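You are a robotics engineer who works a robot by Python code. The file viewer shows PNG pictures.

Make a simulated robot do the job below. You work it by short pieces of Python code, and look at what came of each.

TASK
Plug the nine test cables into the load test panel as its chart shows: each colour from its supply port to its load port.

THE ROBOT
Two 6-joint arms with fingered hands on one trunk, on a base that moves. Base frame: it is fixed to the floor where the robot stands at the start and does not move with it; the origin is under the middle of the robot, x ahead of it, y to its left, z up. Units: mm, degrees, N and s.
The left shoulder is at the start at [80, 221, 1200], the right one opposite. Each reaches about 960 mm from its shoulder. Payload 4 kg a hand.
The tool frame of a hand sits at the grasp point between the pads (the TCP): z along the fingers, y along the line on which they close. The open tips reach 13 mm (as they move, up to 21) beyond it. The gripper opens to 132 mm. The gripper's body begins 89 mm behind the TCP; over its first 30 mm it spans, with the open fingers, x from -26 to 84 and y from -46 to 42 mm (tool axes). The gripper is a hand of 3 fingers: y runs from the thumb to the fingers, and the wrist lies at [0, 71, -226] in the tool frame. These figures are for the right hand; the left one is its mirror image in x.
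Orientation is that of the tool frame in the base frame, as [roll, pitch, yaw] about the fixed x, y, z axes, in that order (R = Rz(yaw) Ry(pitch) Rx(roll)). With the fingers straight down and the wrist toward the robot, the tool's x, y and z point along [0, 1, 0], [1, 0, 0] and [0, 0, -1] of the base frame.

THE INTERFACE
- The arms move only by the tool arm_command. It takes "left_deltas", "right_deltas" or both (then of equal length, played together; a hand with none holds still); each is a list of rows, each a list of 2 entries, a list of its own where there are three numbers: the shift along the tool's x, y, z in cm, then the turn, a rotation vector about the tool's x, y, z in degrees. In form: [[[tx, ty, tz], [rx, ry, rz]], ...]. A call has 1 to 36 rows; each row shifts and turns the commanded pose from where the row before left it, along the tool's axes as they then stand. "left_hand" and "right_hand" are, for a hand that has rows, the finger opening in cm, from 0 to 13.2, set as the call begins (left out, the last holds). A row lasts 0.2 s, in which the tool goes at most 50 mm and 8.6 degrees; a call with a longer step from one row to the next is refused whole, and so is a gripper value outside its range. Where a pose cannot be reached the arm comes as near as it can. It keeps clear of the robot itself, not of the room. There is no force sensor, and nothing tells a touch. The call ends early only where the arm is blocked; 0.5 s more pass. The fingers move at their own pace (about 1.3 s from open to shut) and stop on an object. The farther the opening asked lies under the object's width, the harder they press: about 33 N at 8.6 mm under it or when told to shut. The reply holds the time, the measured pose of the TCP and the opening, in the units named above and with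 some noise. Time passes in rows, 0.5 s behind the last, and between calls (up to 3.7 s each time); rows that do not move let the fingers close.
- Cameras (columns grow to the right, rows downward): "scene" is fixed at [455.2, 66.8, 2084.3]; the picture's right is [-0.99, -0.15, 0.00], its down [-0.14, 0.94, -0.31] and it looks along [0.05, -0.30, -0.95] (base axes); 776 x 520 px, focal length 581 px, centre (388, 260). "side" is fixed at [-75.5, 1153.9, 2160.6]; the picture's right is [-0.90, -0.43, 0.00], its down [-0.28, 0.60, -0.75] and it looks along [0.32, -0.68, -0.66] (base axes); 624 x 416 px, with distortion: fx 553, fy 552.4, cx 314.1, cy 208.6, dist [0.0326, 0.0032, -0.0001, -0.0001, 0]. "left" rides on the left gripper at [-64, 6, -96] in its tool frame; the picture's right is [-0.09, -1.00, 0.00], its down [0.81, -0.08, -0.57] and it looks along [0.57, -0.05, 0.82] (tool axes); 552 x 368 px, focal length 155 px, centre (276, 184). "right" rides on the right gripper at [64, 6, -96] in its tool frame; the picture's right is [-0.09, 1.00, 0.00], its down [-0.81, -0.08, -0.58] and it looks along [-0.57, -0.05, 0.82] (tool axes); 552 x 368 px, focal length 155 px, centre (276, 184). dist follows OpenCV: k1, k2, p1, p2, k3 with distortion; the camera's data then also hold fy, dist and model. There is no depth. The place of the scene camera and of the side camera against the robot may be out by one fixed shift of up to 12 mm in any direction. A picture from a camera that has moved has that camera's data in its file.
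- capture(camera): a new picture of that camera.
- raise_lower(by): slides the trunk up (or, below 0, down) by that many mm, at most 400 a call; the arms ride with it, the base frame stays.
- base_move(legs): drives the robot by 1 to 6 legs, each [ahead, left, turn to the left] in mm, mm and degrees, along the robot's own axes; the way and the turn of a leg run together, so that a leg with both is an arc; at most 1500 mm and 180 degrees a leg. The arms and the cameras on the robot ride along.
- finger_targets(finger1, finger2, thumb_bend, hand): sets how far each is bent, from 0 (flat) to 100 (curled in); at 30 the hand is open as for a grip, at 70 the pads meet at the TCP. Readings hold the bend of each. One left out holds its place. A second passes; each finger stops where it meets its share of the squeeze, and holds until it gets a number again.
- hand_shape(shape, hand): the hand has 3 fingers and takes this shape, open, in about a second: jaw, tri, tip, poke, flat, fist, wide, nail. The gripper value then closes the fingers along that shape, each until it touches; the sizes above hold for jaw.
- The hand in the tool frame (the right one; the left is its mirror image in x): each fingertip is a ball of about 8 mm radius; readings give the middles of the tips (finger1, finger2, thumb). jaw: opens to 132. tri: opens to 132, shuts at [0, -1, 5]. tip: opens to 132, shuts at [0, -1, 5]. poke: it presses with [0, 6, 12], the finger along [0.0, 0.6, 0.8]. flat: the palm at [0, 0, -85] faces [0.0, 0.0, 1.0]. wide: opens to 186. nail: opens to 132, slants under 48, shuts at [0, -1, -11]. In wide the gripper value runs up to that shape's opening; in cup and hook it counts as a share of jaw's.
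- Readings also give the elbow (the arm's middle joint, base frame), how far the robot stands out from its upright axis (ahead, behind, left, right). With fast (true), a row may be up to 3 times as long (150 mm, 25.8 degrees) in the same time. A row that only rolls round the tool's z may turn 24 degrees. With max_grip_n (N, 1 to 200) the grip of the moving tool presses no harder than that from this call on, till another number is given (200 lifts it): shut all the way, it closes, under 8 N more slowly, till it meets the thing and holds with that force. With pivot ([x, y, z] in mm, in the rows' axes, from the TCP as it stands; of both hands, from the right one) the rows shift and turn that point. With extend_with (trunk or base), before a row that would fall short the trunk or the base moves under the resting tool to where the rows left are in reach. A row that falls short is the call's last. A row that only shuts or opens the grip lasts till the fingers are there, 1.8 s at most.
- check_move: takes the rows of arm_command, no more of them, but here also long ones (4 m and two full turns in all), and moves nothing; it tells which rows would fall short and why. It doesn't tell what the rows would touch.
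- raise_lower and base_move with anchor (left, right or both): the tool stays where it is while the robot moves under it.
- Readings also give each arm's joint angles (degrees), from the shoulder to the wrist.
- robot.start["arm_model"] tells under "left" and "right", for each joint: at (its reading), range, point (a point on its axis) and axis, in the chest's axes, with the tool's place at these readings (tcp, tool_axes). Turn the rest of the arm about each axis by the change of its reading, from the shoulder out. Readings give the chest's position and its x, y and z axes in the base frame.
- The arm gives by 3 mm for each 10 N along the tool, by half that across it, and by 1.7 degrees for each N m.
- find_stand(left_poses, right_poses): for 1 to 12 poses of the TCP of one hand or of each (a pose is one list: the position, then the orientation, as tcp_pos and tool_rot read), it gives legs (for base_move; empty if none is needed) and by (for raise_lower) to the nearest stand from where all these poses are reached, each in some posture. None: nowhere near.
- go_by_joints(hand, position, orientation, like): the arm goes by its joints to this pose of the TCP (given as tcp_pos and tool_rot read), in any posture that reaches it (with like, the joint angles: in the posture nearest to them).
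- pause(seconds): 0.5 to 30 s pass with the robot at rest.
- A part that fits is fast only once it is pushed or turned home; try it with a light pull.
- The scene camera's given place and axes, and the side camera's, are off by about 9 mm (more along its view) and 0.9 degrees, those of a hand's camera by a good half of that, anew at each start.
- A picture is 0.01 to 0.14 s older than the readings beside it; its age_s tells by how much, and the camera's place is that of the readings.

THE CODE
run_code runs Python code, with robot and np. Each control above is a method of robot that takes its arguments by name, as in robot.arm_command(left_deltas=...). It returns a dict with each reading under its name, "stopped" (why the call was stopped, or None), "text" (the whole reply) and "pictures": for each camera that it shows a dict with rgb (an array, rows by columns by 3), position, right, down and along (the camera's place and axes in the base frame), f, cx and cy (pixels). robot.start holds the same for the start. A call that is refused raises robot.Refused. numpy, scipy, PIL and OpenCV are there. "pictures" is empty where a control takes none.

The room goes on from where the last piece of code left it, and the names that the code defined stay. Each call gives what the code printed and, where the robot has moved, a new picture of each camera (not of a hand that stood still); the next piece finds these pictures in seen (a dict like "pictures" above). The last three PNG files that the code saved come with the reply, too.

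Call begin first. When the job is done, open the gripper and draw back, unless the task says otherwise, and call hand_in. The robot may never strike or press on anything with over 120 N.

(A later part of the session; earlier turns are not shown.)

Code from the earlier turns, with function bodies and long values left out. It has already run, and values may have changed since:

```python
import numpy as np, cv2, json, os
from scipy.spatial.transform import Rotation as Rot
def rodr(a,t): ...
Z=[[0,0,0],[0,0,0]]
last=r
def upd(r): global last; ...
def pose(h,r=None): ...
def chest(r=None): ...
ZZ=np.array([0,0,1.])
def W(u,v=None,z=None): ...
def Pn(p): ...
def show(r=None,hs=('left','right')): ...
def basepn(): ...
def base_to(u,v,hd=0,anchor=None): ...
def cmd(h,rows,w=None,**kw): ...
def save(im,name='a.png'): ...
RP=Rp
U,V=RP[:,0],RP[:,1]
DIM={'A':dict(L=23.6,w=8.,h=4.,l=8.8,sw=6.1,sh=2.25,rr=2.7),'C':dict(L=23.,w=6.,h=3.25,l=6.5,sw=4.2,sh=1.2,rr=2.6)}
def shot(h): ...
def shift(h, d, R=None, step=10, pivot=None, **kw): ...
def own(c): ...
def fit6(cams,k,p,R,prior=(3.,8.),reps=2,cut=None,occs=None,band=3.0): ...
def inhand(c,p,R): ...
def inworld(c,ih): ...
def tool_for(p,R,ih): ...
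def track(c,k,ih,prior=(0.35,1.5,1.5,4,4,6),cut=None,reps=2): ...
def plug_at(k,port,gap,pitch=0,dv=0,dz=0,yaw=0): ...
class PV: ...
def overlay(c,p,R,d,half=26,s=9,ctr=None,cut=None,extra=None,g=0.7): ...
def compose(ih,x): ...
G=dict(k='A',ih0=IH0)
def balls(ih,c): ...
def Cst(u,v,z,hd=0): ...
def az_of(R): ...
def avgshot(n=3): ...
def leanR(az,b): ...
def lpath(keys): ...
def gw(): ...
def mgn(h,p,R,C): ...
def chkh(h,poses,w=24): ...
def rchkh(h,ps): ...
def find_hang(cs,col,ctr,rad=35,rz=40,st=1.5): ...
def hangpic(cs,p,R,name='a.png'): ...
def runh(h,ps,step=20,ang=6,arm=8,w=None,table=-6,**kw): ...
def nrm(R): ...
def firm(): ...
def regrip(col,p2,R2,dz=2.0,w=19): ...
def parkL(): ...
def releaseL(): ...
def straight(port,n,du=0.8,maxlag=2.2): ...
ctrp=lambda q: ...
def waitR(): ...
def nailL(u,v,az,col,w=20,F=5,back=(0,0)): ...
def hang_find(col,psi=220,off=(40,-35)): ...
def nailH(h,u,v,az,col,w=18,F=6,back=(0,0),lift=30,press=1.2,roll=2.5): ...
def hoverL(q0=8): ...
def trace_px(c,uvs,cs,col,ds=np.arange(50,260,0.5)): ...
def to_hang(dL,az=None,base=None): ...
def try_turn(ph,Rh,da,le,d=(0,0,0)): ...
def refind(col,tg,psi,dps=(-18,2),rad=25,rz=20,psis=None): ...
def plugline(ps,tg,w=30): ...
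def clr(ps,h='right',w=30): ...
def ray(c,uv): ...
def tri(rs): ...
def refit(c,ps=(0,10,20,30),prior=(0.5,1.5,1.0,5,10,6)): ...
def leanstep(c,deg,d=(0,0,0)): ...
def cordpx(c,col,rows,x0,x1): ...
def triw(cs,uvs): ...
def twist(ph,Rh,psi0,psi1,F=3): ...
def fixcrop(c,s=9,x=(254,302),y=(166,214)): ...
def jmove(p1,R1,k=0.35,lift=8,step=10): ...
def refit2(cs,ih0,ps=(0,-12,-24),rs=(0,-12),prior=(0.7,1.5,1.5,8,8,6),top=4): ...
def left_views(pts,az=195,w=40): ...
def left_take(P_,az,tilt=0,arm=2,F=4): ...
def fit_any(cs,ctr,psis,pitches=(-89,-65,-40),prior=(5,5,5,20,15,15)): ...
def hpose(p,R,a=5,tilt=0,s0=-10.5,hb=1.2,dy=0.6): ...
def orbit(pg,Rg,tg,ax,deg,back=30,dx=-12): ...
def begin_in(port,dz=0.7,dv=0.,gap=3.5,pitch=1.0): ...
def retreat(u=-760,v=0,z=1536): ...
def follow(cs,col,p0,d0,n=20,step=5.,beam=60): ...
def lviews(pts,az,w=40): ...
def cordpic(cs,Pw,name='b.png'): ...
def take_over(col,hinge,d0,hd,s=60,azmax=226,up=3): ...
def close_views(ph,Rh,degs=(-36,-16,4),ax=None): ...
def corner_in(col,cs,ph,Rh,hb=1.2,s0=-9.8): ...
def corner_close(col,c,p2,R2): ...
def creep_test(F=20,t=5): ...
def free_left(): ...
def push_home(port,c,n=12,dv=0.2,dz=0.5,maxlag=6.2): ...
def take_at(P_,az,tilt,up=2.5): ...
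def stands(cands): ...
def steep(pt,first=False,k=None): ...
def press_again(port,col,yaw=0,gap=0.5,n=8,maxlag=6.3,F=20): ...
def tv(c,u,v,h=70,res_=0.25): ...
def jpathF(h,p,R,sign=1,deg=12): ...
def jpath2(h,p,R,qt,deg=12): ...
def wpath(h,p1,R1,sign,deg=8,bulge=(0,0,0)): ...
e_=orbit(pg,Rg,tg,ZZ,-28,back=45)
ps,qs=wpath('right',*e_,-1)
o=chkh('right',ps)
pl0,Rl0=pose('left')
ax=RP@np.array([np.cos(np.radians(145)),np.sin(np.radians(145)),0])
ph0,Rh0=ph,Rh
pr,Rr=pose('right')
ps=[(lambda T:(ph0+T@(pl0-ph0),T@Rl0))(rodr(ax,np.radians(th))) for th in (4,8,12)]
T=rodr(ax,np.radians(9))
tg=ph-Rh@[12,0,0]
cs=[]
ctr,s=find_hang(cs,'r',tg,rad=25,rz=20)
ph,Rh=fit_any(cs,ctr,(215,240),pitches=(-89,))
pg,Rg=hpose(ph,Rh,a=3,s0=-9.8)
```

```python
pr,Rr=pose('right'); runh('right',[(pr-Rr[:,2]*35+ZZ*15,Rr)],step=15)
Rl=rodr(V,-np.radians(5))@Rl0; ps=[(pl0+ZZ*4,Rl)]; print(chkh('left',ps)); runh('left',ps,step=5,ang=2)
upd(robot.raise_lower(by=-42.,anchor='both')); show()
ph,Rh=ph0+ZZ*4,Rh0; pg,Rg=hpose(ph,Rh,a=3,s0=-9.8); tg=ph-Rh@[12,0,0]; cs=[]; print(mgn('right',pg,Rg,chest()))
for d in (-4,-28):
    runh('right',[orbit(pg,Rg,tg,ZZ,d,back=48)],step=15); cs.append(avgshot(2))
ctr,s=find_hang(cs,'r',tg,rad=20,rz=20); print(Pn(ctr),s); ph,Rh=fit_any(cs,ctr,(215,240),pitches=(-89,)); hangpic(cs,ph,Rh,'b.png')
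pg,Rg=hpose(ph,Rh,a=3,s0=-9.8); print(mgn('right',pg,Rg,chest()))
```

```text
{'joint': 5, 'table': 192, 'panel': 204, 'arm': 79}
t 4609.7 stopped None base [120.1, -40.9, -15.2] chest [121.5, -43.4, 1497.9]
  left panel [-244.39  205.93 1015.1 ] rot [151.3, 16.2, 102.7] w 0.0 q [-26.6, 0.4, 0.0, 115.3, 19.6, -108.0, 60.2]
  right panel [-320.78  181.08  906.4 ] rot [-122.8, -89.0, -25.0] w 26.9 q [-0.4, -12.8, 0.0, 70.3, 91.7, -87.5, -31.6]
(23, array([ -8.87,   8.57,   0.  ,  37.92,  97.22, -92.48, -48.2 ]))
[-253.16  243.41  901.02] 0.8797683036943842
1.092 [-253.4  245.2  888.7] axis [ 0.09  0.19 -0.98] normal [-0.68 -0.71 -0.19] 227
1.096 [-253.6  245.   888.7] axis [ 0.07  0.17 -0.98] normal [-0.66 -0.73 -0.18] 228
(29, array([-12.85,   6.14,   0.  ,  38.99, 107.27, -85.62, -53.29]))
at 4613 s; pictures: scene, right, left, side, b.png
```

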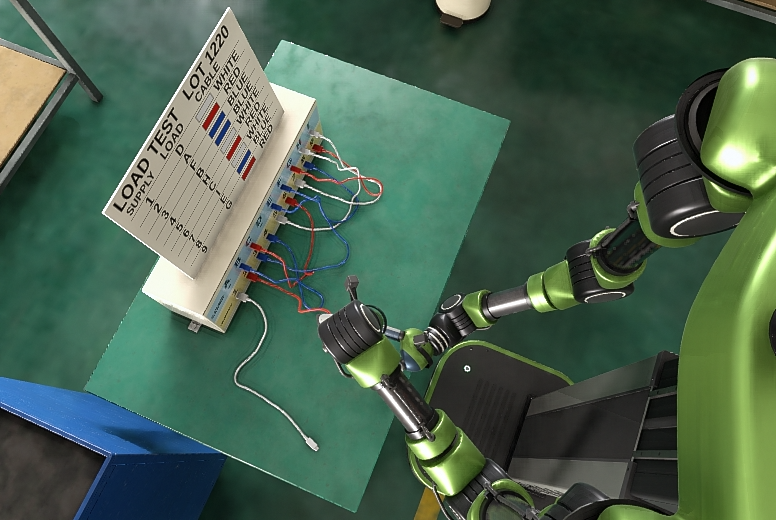

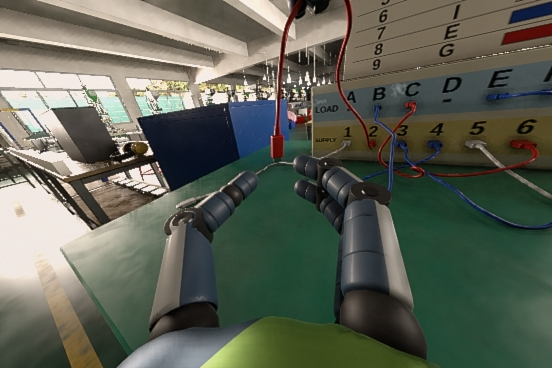

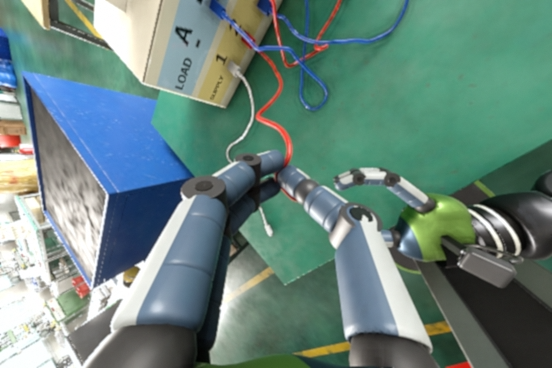

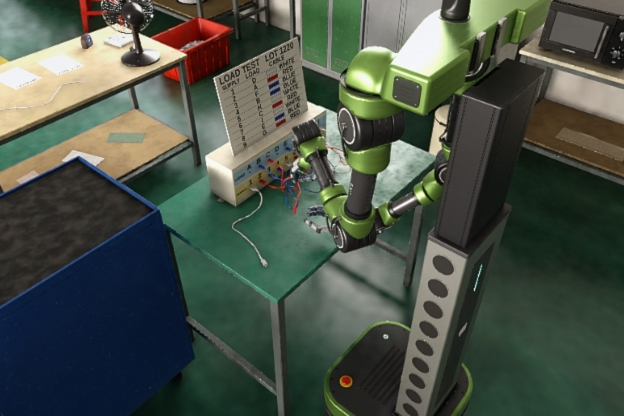

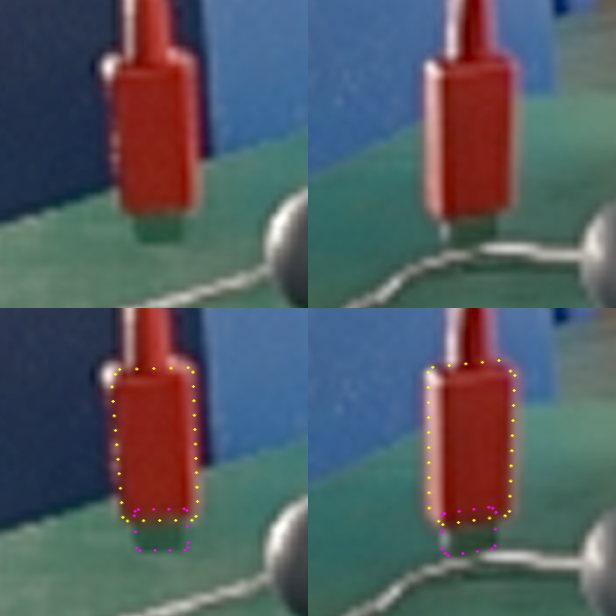

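```python
tg=ph-Rh@[12,0,0]; raw=[]
def orb2(d1,d2,back=32):
    T=rodr(ZZ,np.radians(d1))@rodr(Rh[:,1],np.radians(d2)); return tg+T@(pg-Rg[:,2]*back+Rg[:,0]*-12-tg),T@Rg
ex=[orb2(-30,0),orb2(-24,-20),orb2(0,-20),orb2(22,-18),orb2(0,0)]; print([(e_[1][:,2]@RP).round(2) for e_ in ex]); o=chkh('right',ex); print(o,rchkh('right',ex)[:200])
```

```text
[array([0.94, 0.28, 0.19]), array([ 0.9 ,  0.4 , -0.15]), array([ 0.66,  0.73, -0.15]), array([ 0.34,  0.93, -0.12]), array([0.68, 0.71, 0.19])]
{'joint': 5, 'table': -17, 'panel': 222, 'arm': 35} every row is in reach
right fingertips at the last pose, as now bent (base frame): [[571.0, -145.0, 898.0], [575.0, -142.0, 874.0], [548.0, -104.0, 886.0]]
at 4613 s; pictures: scene, side
```

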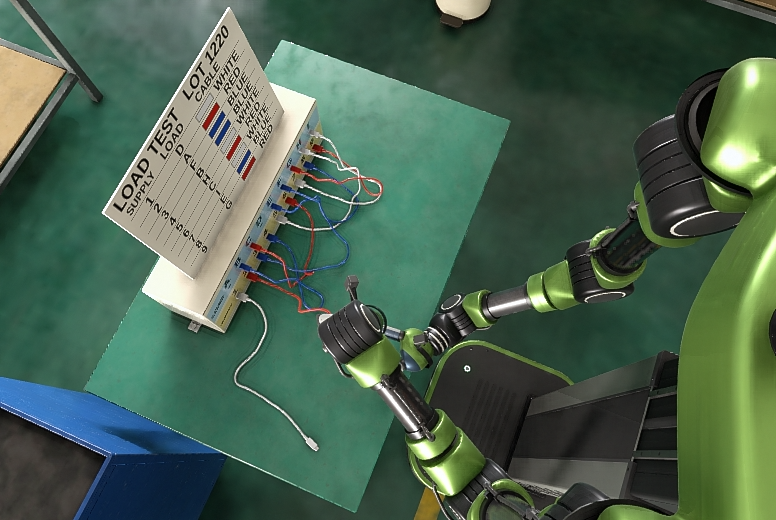

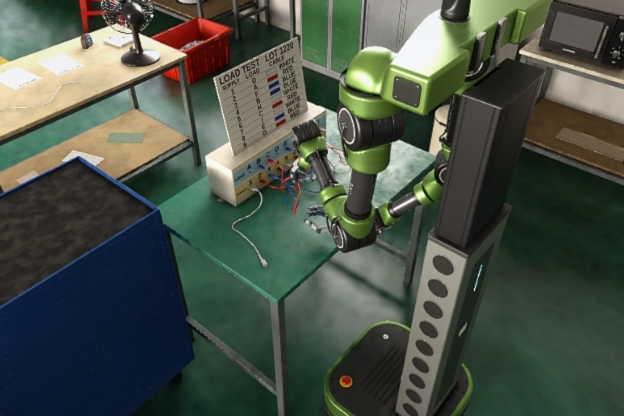

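```python
pl0=pose('left')[0]; shift('left',U*14,step=7); upd(robot.raise_lower(by=27.)); ph=ph+pose('left')[0]-pl0; tg=ph-Rh@[12,0,0]; pg,Rg=hpose(ph,Rh,a=3,s0=-9.8)
ex=[orb2(-30,0),orb2(-24,-20),orb2(0,-20),orb2(20,-18),orb2(0,0)]; o=chkh('right',ex+[(pg,Rg)]); t_=rchkh('right',ex+[(pg,Rg)]); print(o,t_[:30],mgn('right',pg,Rg,chest()))
if o['table']>-3 and o['joint']>2 and 'every' in t_:
    raw=[]
    for e_ in ex: runh('right',[e_],step=15); raw.append(avgshot(3))
    ph,Rh,x,e=fit6(raw,'C',ph,Rh,prior=(4,4,4,10,10,10),occs=[own(q) for q in raw],reps=2); print(Pn(ph),Rh[:,0]@RP,nrm(Rh),x,e); hangpic(raw,ph,Rh,'b.png')
```

```text
{'joint': 7, 'table': 8, 'panel': 213, 'arm': 36} every row is in reach
right fi (29, array([-12.26,   8.82,   0.  ,  35.3 , 106.91, -86.31, -54.13]))
[-241.18  241.59  915.76] [ 0.07  0.15 -0.99] 228.9712356460195 [-2.02  1.19  2.88 -2.31 -2.01  0.6 ] 1.0875653445100815
at 4623 s; pictures: scene, right, left, side, b.png
```

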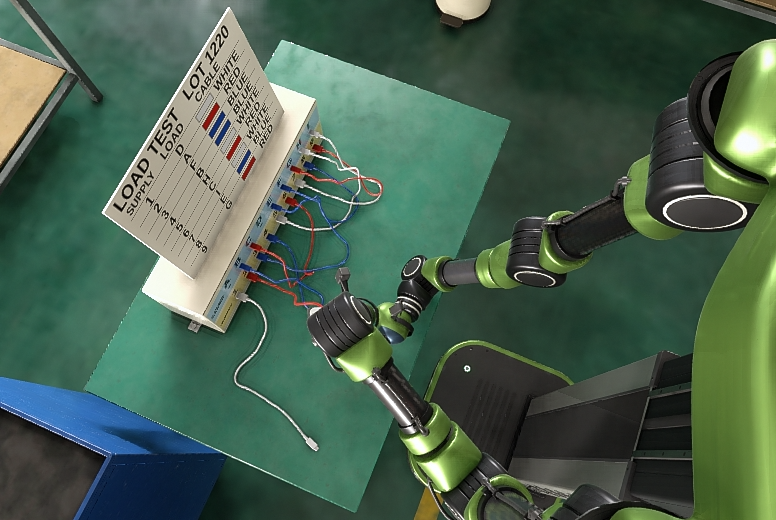

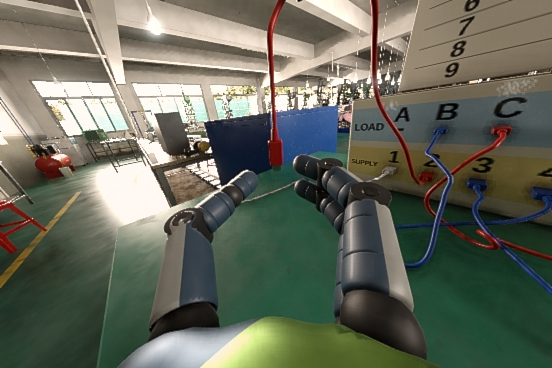

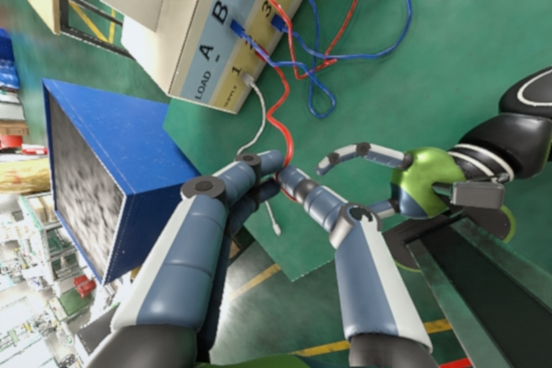

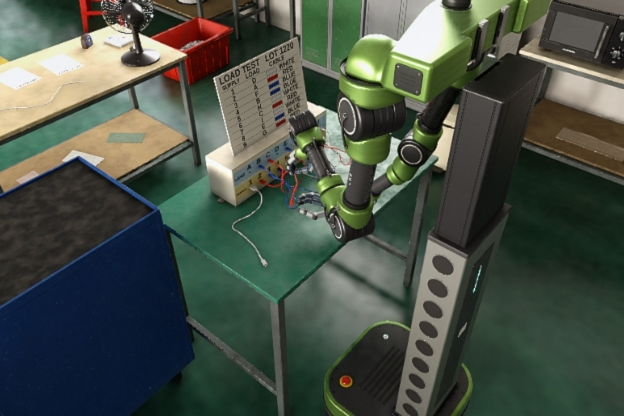

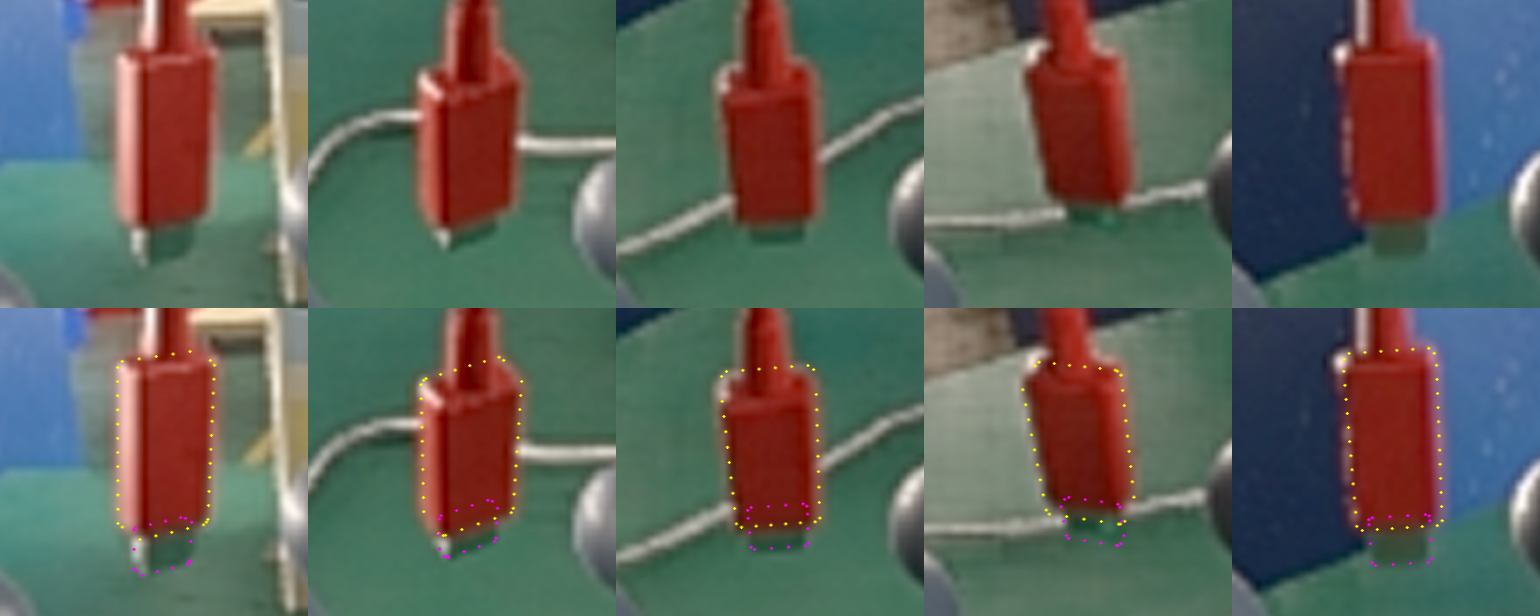

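```python
c,p2,R2=corner_in('r',raw,ph,Rh,hb=1.5,s0=-10)
```

```text
refit [-0.18 -0.14  0.06 -1.65  0.78  0.02] 1.07
err [ 0.44 -0.56  0.44  0.14  0.24 -0.02] moved [-0.41  1.07  0.37 -1.11 -1.68 -0.45] 1.0 balls [-28.88  13.51   2.53  -5.87  15.99   2.52 -14.41 -13.56   3.67]
 trim [0.2  0.55 0.15]
 trim [-1.72 -0.85  1.47]
balls [-29.33  17.24   2.62  -4.88  18.66   1.84 -15.23 -17.01   2.32]
at 4630 s; pictures: scene, right, side, a.png
```

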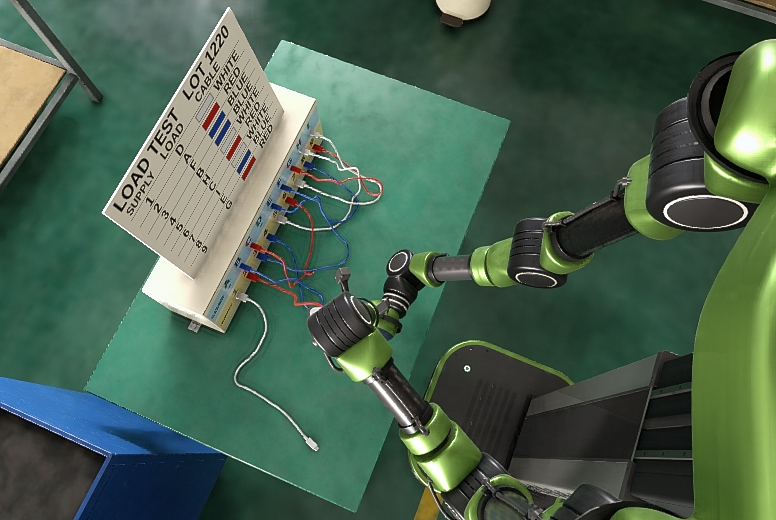

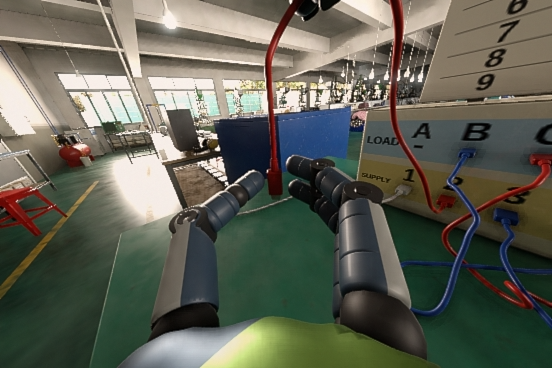

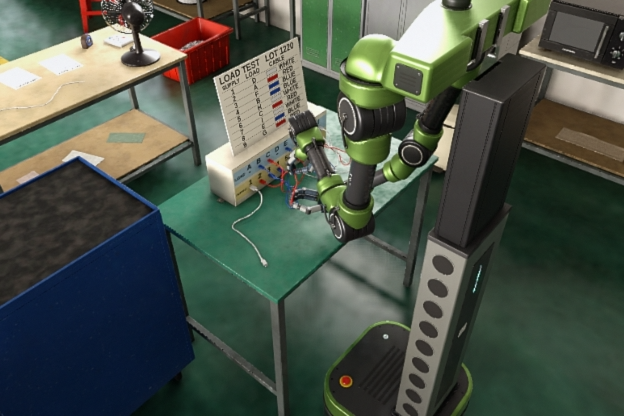

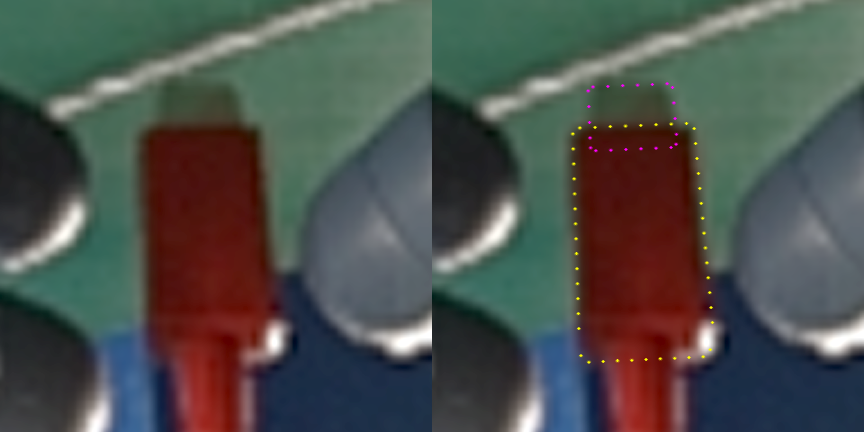

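```python
for i in range(2):
    c=avgshot(5); p2,R2,x,e=fit6([c],'C',ph,Rh,prior=(0.7,1.5,0.7,2,2,2),occs=[own(c)],reps=2); b=balls(inhand(c,p2,R2),c); print(x,round(e,2),b.ravel(),gw())
    d=np.array([-16.5-(b[0,0]+b[1,0])/2,0,1.2-b[:,2].mean()]); print(d)
    if np.abs(d).max()<0.5 or i==1: break
    shift('right',R2@d)
save(np.hstack([overlay(c,p2,R2,d,half=24,s=9) for d in (None,DIM['C'])]))
```

```text
[-0.72 -0.4  -0.1  -2.2  -0.25 -0.62] 0.91 [-29.79  16.88   3.07  -5.36  18.54   2.16 -15.33 -17.23   3.07] 19.3
[ 1.07  0.   -1.57]
[-0.83 -1.49  0.42 -0.79 -0.07 -0.44] 1.02 [-28.18  17.32   0.42  -3.74  18.86  -0.44 -13.86 -16.83   1.31] 19.3
[-0.54  0.    0.77]
at 4630 s; pictures: scene, side, a.png
```

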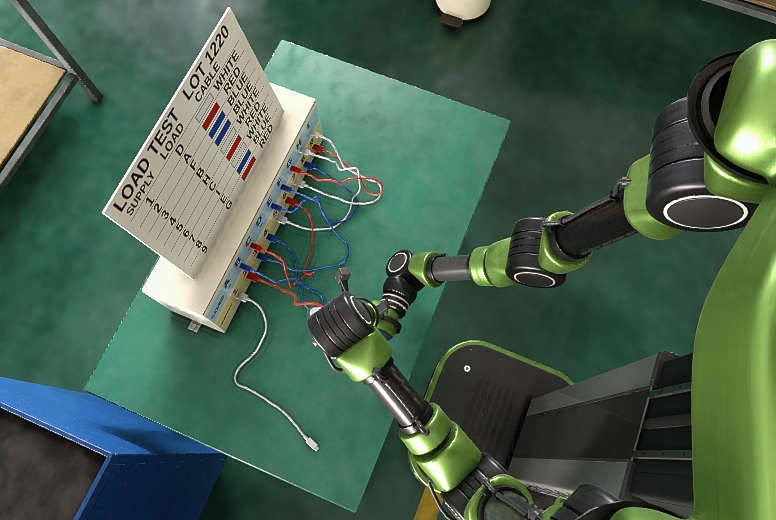

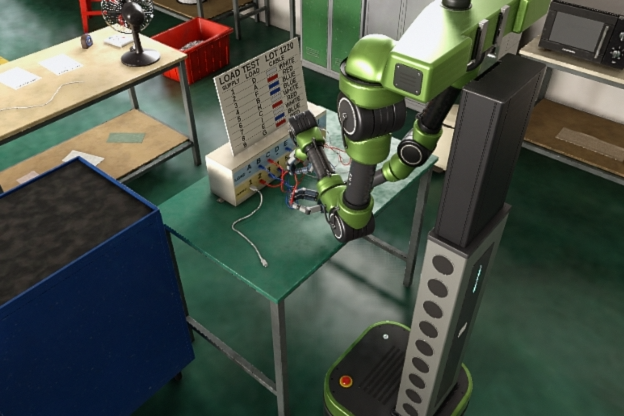

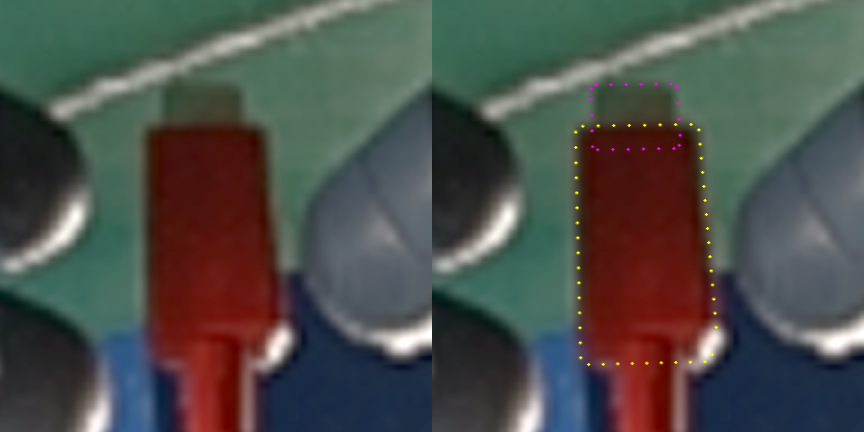

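```python
corner_close('r',c,p2,R2)
```

```text
w 9.9 9.3 fit [ 0.86  0.49  0.41 -3.7   0.01 -3.08] 1.05 balls [-27.92   9.04   0.    -4.93  12.18  -0.38 -14.35 -11.8    1.17] tips [ 11.1  10.5   5.4 -12.1  11.1   5.6  -0.1 -11.6   3. ]
8.5 8.1 [-0.02  0.06  0.2  -2.13  0.38 -0.71] 0.95 [-28.01   8.76   0.01  -5.06  12.2   -0.09 -14.16 -12.1    1.19]
at 4636 s; pictures: scene, right, side, a.png
```

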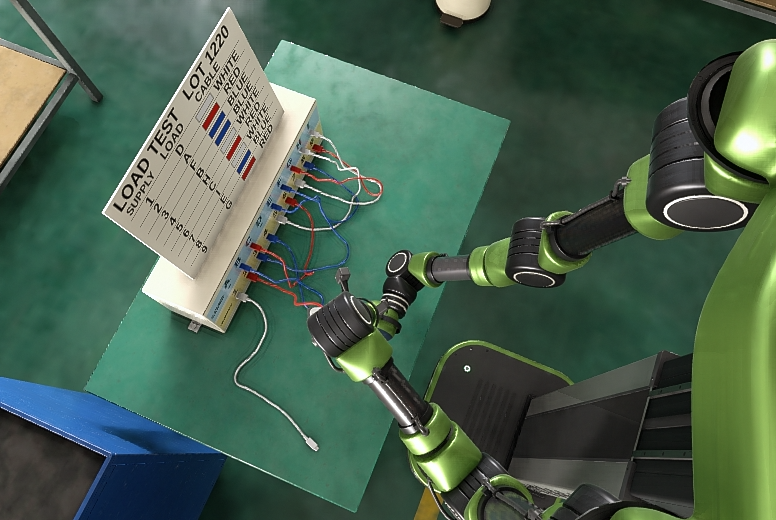

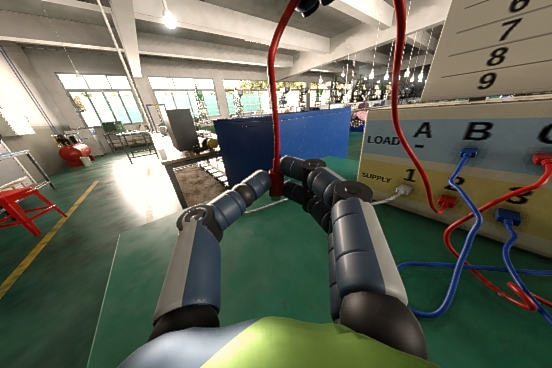

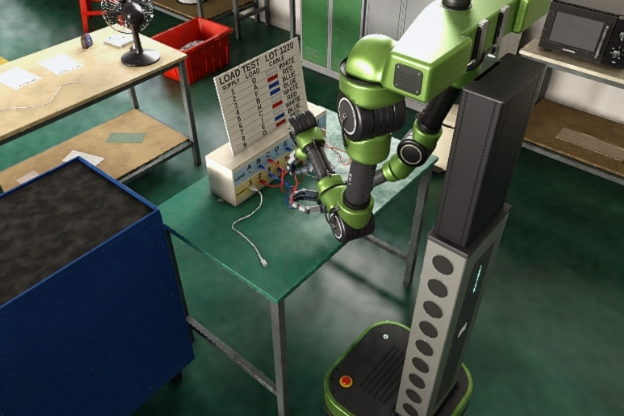

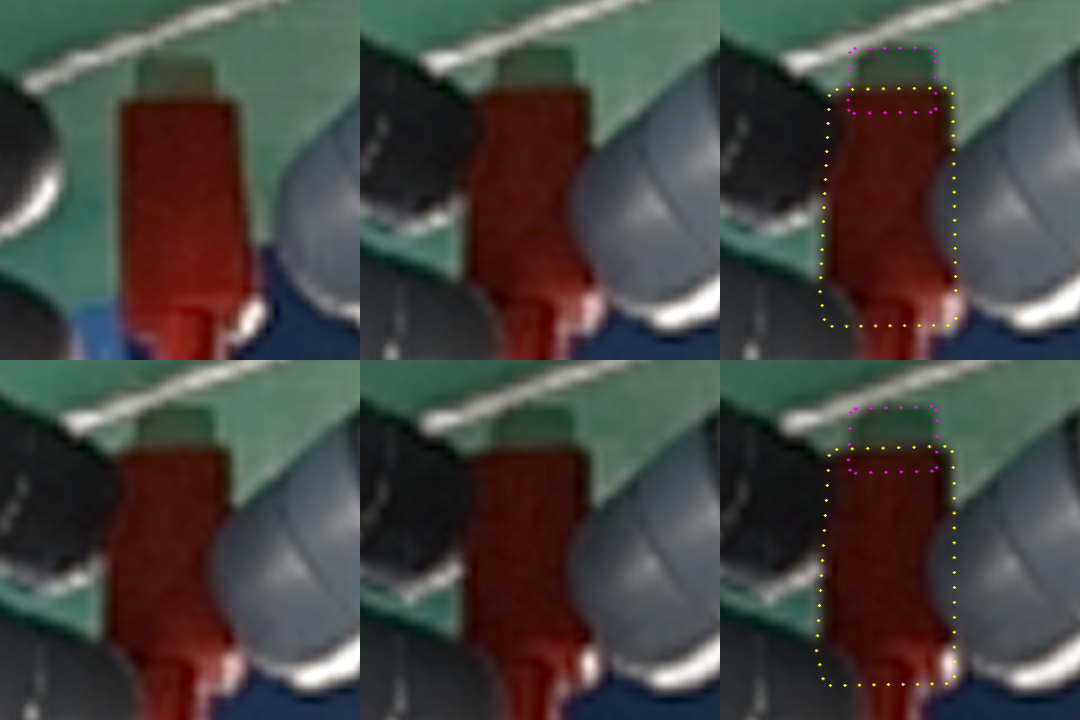

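```python
print(creep_test()); print(G['ih'][0],np.degrees(Rot.from_matrix(G['ih'][1]).as_euler('xyz')))
```

```text
8.3 8.3 [-0.02  0.75  0.3  -1.35 -0.61  0.39] 1.11
True
[-15.63  -0.37   4.41] [ 175.03    0.5  -173.01]
at 4642 s; pictures: scene, side, a.png
```

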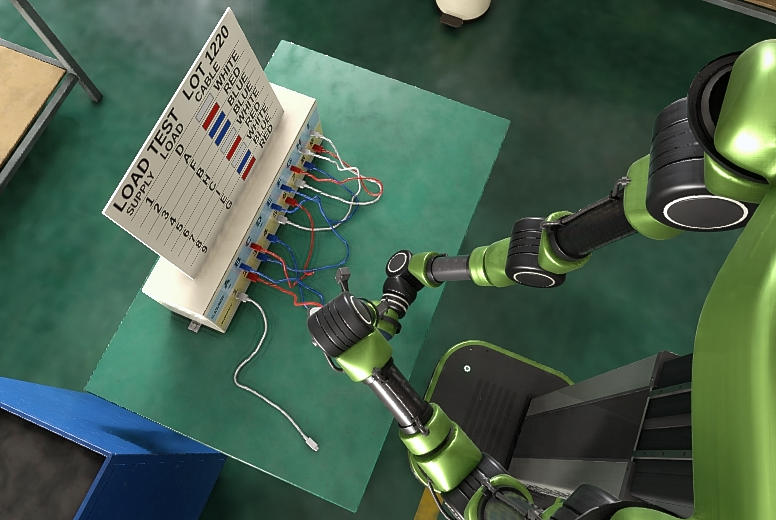

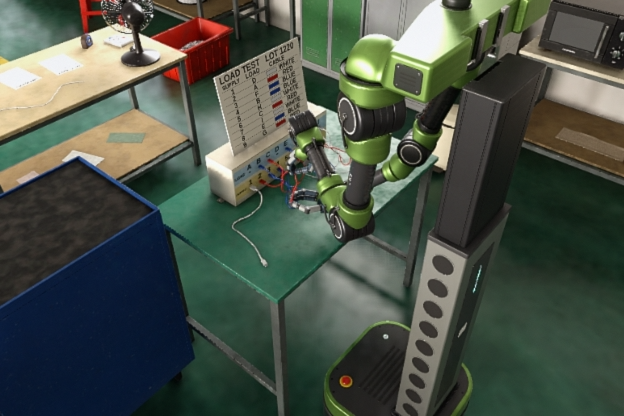

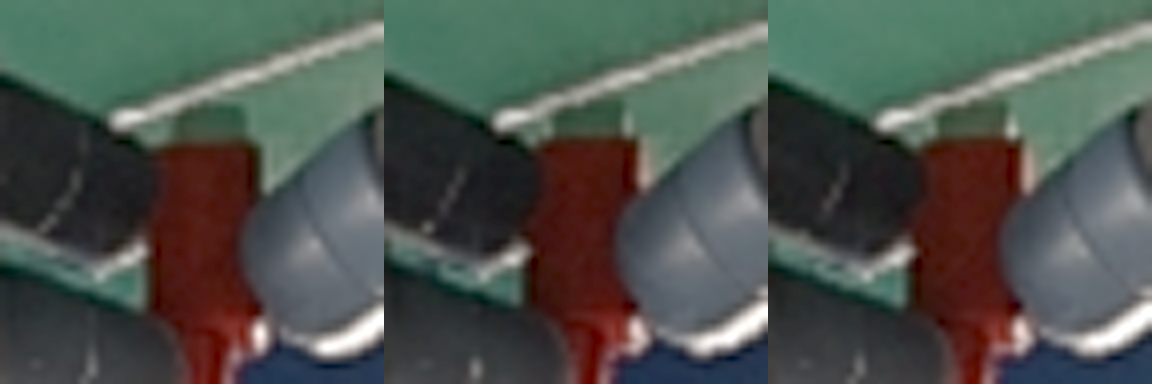

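```python
G['ih0']=G['ih']; pl,Rl=pose('left')
ps=[(pl+RP@[18,10,-12],Rl)]; print(chkh('left',ps)); runh('left',ps,step=6)
cmd('left',[Z,Z],w=44,max_grip_n=30); ca=shot('left'); pl,Rl=pose('left')
R1=rodr(V,-np.radians(6))@Rl; ps=[(pl-Rl[:,2]*25,Rl),(pl-Rl[:,2]*50+V*20,R1)]; print(chkh('left',ps)); runh('left',ps,step=10); cb=shot('left'); cr=shot('right')
save(np.hstack([ca['rgb'],cb['rgb']]),'b.png')
```

```text
{'joint': 6, 'table': 208, 'panel': 193, 'arm': 51}
{'joint': 5, 'table': 210, 'panel': 197, 'arm': 55}
at 4647 s; pictures: scene, left, side, b.png
```

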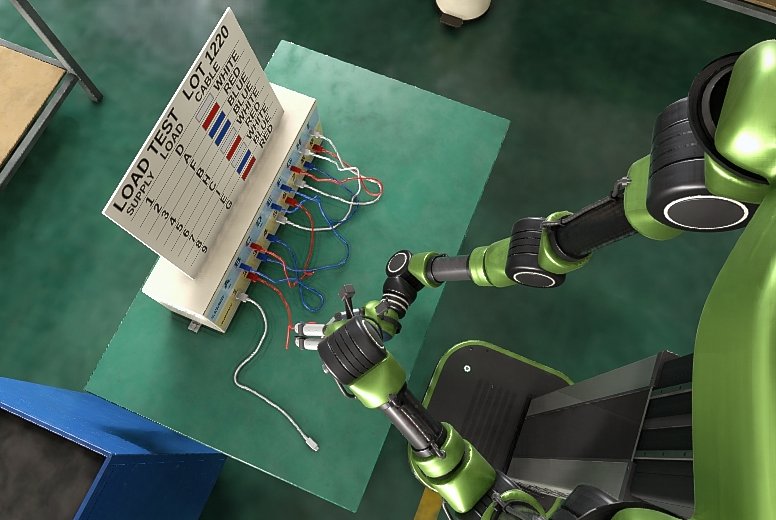

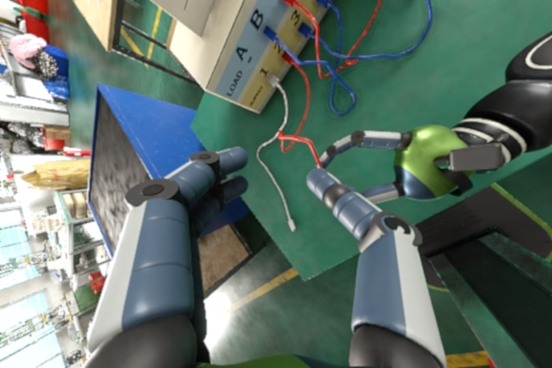

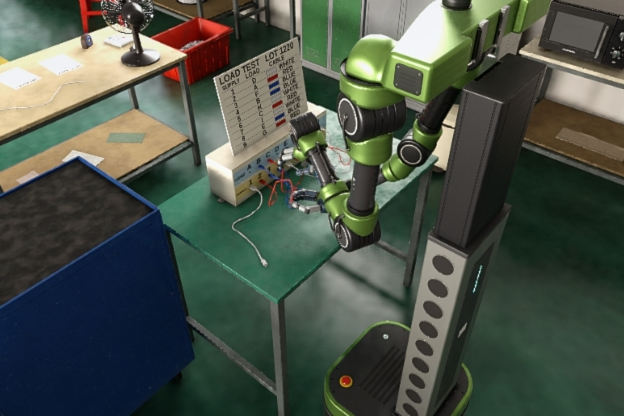

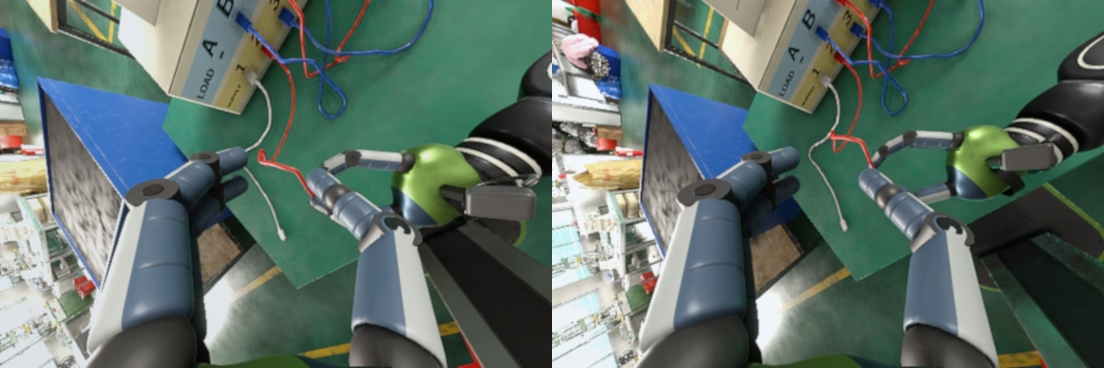

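```python
parkL(); c=shot('right'); ih,x,e=track(c,'C',G['ih'],prior=(0.5,1.5,0.8,4,4,6)); print(x,e,gw())
ps,qs=wpath('right',W(-245,215,925),leanR(66,24),-1); o=chkh('right',ps); t_=rchkh('right',ps); print(qs[-1].round(),o,t_[:30])
if o['joint']>3 and 'every' in t_:
    runh('right',ps,step=10,ang=5); c2=shot('right'); ih,x,e=track(c2,'C',G['ih'],prior=(0.5,1.5,0.8,4,4,6)); print(x,e,gw()); save(np.hstack([fixcrop(q,8) for q in (c,c2)]))
```

```text
{'joint': 7, 'table': 211, 'panel': 210, 'arm': 91} [-284.  637. 1018.] lowest 1018.0
[ 0.14  0.77 -0.08 -1.65 -0.56  0.27] 1.12849877447795 7.8
[ -31.    7.    0.   90.   20. -100.   54.] {'joint': 15, 'table': 37, 'panel': 201, 'arm': 265} every row is in reach
right fi
[ 0.34  0.34 -0.02  0.23 -1.29 -1.08] 0.8392303498910537 7.8
at 4656 s; pictures: scene, right, left, side, a.png
```

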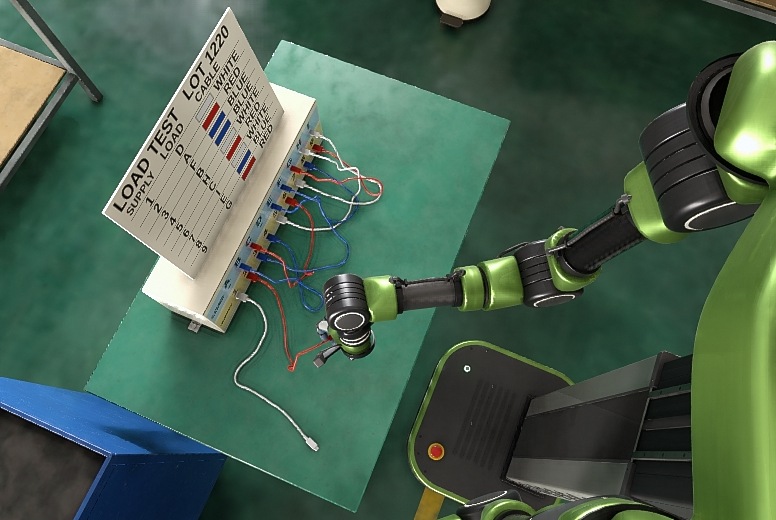

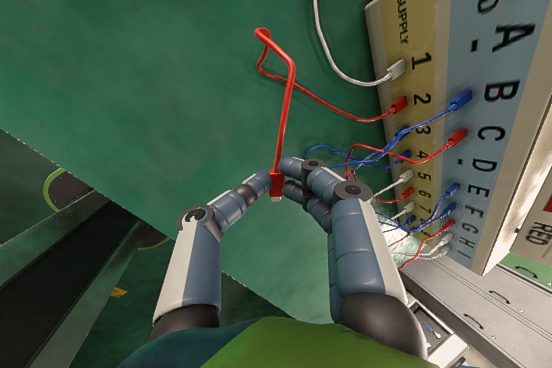

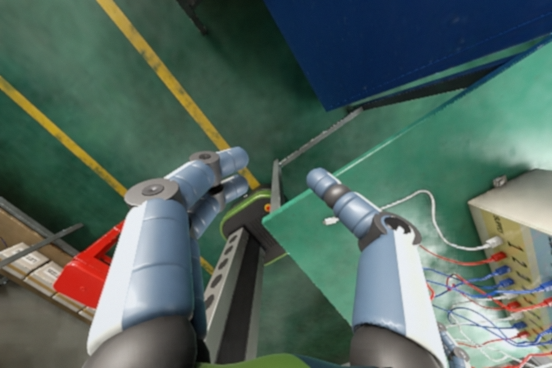

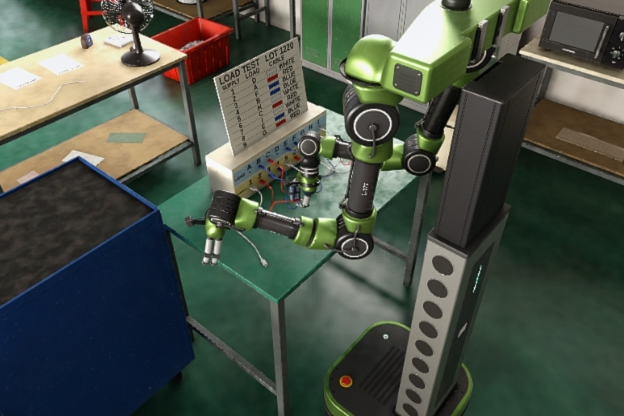

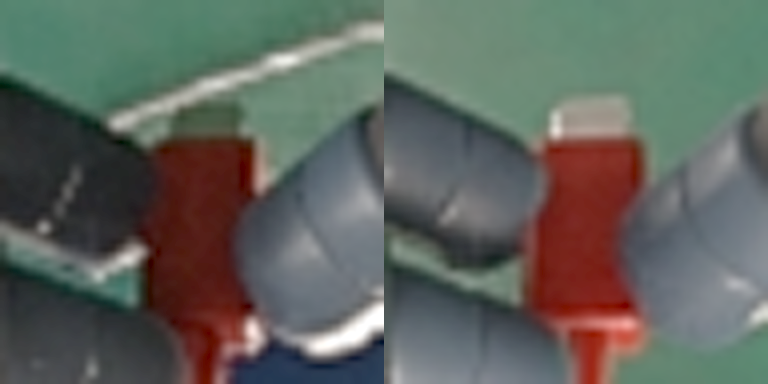

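```python
C=Cst(-603,185,1586); pr,Rr=pose('right')
for k in [(-245,215,925,66,24),(-215,205,930,95,23),(-170,200,935,135,22),(-110,200,935,180,10),(-10,200,920,187,0)]: print(k,(lambda t:(t[0],t[1].round()))(mgn('right',W(k[:3]),leanR(*k[3:]),C)))
upd(robot.raise_lower(by=float(1586-last['chest position'][2]),anchor='right')); base_to(-603,185,anchor='right'); show(); print(basepn())
```

```text
(-245, 215, 925, 66, 24) (28, array([-42.,  -7.,   0.,  95.,  20., -87.,  62.]))
(-215, 205, 930, 95, 23) (12, array([ -41.,   -0.,    0.,   89.,    9., -103.,   37.]))
(-170, 200, 935, 135, 22) (4, array([ -42.,    7.,    0.,   79.,  -15., -111.,    0.]))
(-110, 200, 935, 180, 10) (14, array([ -39.,   18.,    0.,   64.,  -36., -101.,  -48.]))
Traceback (most recent call last):
  File "code612", line 2, in <module>
    for k in [(-245,215,925,66,24),(-215,205,930,95,23),(-170,200,935,135,22),(-110,200,935,180,10),(-10,200,920,187,0)]: print(k,(lambda t:(t[0],t[1].round()))(mgn('right',W(k[:3]),leanR(*k[3:]),C)))
                                                                                                                                  ~~~~~~~~~~~~~~~~~~~~~~~~~~~~~~^^^^^^^^^^^^^^^^^^^^^^^^^^^^^^^^^^^^^^^
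  File "code612", line 2, in <lambda>
    for k in [(-245,215,925,66,24),(-215,205,930,95,23),(-170,200,935,135,22),(-110,200,935,180,10),(-10,200,920,187,0)]: print(k,(lambda t:(t[0],t[1].round()))(mgn('right',W(k[:3]),leanR(*k[3:]),C)))
                                                                                                                                                  ^^^^^^^^^^
AttributeError: 'NoneType' object has no attribute 'round'
at 4656 s; pictures: none, as the robot has not moved
```

```python
pt,Rt_=tool_for(*plug_at('C','A',-6.5,1.0),G['ih']); print(Pn(pt),az_of(Rt_),(Rt_[:,2]@RP))
f=lambda t:(t[0],None if t[1] is None else t[1].round().astype(int).tolist())
for z in (1586,1560,1535,1510):
    C=Cst(-603,185,z); print(z,f(mgn('right',pt,Rt_,C)),f(mgn('right',*tool_for(*plug_at('C','A',30,1.0),G['ih']),C)),[mgn('right',W(k[:3]),leanR(*k[3:]),C)[0] for k in [(-245,215,925,66,24),(-215,205,925,95,26),(-170,200,925,135,27),(-110,200,930,180,12)]])
```

```text
[-15.59 198.07 918.85] -172.99333162227077 [ 0.01  0.09 -1.  ]
1586 (-99, None) (26, [-32, 31, 0, 42, -32, -89, -60]) [28, 15, 9, 15]
1560 (27, [-30, 37, 0, 36, -32, -88, -61]) (21, [-32, 29, 0, 51, -32, -94, -63]) [24, 11, 5, 11]
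1535 (22, [-30, 34, 0, 45, -32, -93, -65]) (17, [-32, 27, 0, 57, -32, -98, -66]) [20, 6, 1, 8]
1510 (17, [-30, 33, 0, 52, -33, -98, -68]) (13, [-32, 26, 0, 63, -33, -102, -69]) [16, 2, -3, 4]
at 4656 s; pictures: none, as the robot has not moved
```

```python
upd(robot.raise_lower(by=float(1586-last['chest position'][2]),anchor='right')); base_to(-603,185,anchor='right'); print(basepn())
cs=[shot('right') for i in range(3)]
eul=lambda ih:np.r_[ih[0],np.degrees(Rot.from_matrix(ih[1]).as_euler('xyz'))].round(1)
for dr in (0,5,10,-5):
    for q in cs[:2]:
        ih,x,e=track(q,'C',compose(G['ih'],np.array([0,0,0,dr,0,0.])),prior=(0.5,1.5,0.8,10,3,6)); print(dr,eul(ih),round(e,3))
save(np.hstack([overlay(cs[0],*inworld(cs[0],ih_),DIM['C'],half=18,s=12) for ih_ in (G['ih'],ih)]+[overlay(cs[0],*inworld(cs[0],ih),None,half=18,s=12)]))
```

```text
(array([-604.13,  183.95]), np.float64(-0.09073634504051142))
0 [ -15.9   -0.3    4.2  175.3    1.7 -172.3] 0.936
0 [ -15.8   -0.2    4.1  175.8    1.5 -172.3] 0.931
5 [ -16.    -0.2    4.3  175.9    1.7 -172.4] 0.922
5 [ -15.7   -0.2    4.   175.9    1.4 -172.2] 0.925
10 [ -15.9   -0.2    4.1  176.7    1.7 -172.4] 0.903
10 [ -15.9   -0.2    4.3  176.7    1.6 -172.4] 0.898
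-5 [ -15.9   -0.2    4.1  174.9    1.9 -172.4] 0.935
-5 [ -15.8   -0.1    4.1  175.9    1.6 -172.6] 0.955
at 4661 s; pictures: scene, left, side, a.png
```

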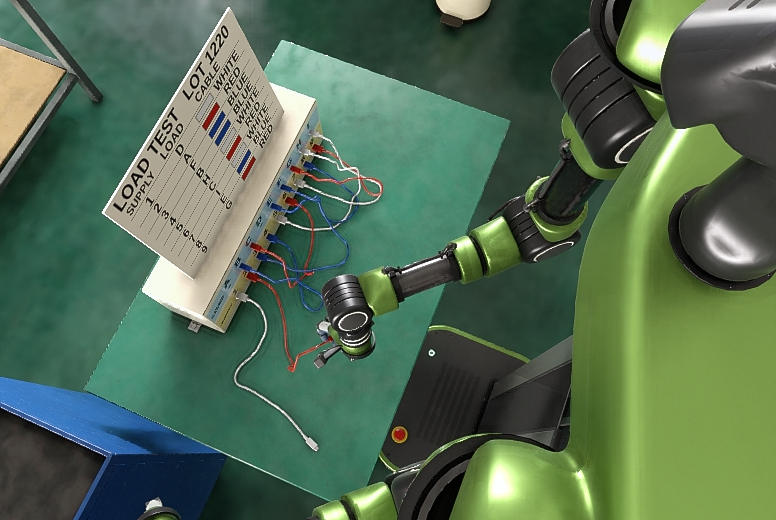

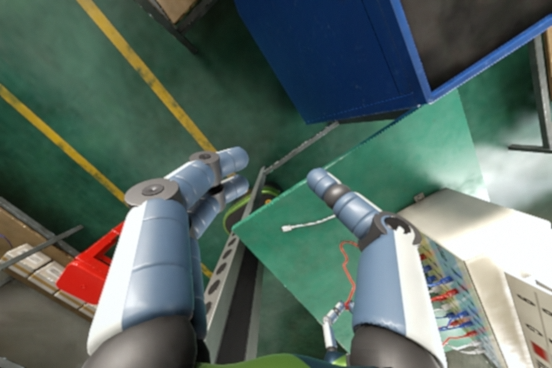

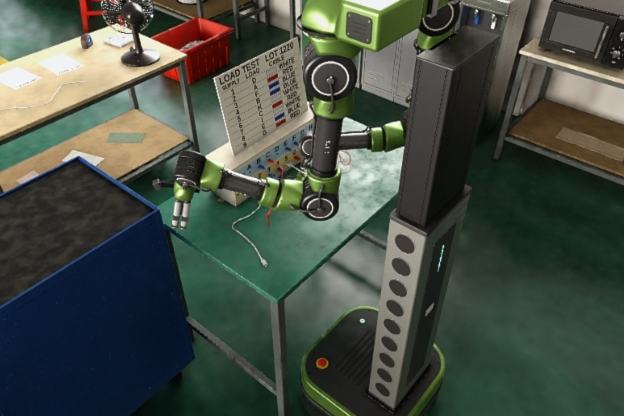

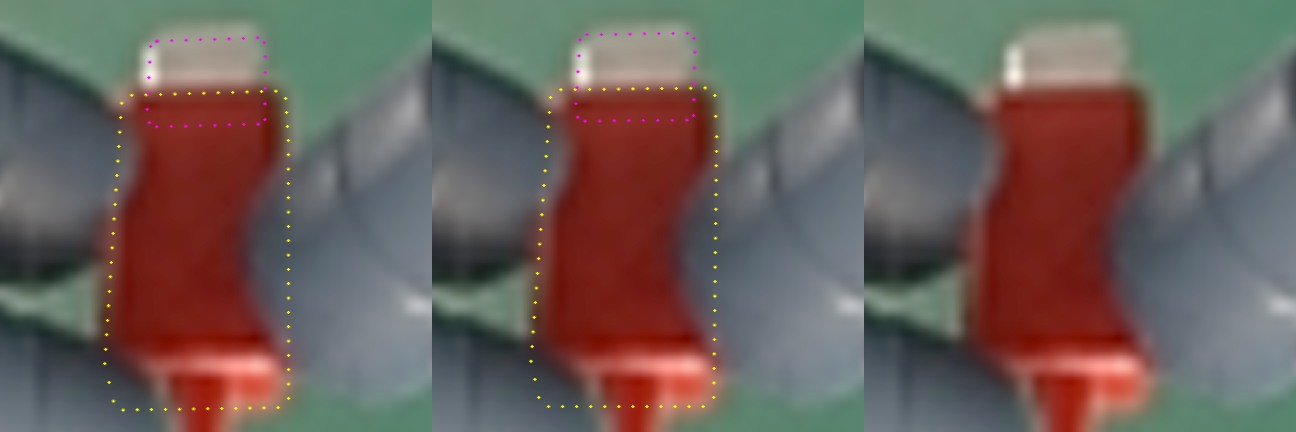

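```python
ih,x,e=track(cs[2],'C',compose(G['ih'],np.array([0.3,0,0,8,-1,0.])),prior=(0.5,1.5,0.8,10,3,6)); print(eul(ih)); G['ih0']=G['ih']=G['fit']=ih
pics=[]
for keys in ([(-215,200,925,95,26)],[(-175,195,925,135,26)],[(-115,197,928,180,12)]):
    ps=lpath(keys); o=chkh('right',ps); print(o); runh('right',ps,step=10,ang=5); pics.append(shot('right'))
ih,x,e=track(pics[-1],'C',G['ih'],prior=(0.5,1.5,0.8,4,4,6)); print(x,e,gw()); save(np.hstack([q['rgb'][:300,130:430] for q in pics]),'b.png'); save(np.hstack([fixcrop(q,8) for q in pics]))
```

```text
[ -16.3   -0.2    4.6  176.8    1.9 -172.1]
{'joint': 15, 'table': 103, 'panel': 175, 'arm': 206}
{'joint': 8, 'table': 103, 'panel': 139, 'arm': 206}
{'joint': 7, 'table': 106, 'panel': 93, 'arm': 209}
[ 0.12  0.14  0.13 -1.88  0.79  0.55] 0.8641542607013691 7.8
at 4669 s; pictures: scene, right, side, b.png, a.png
```

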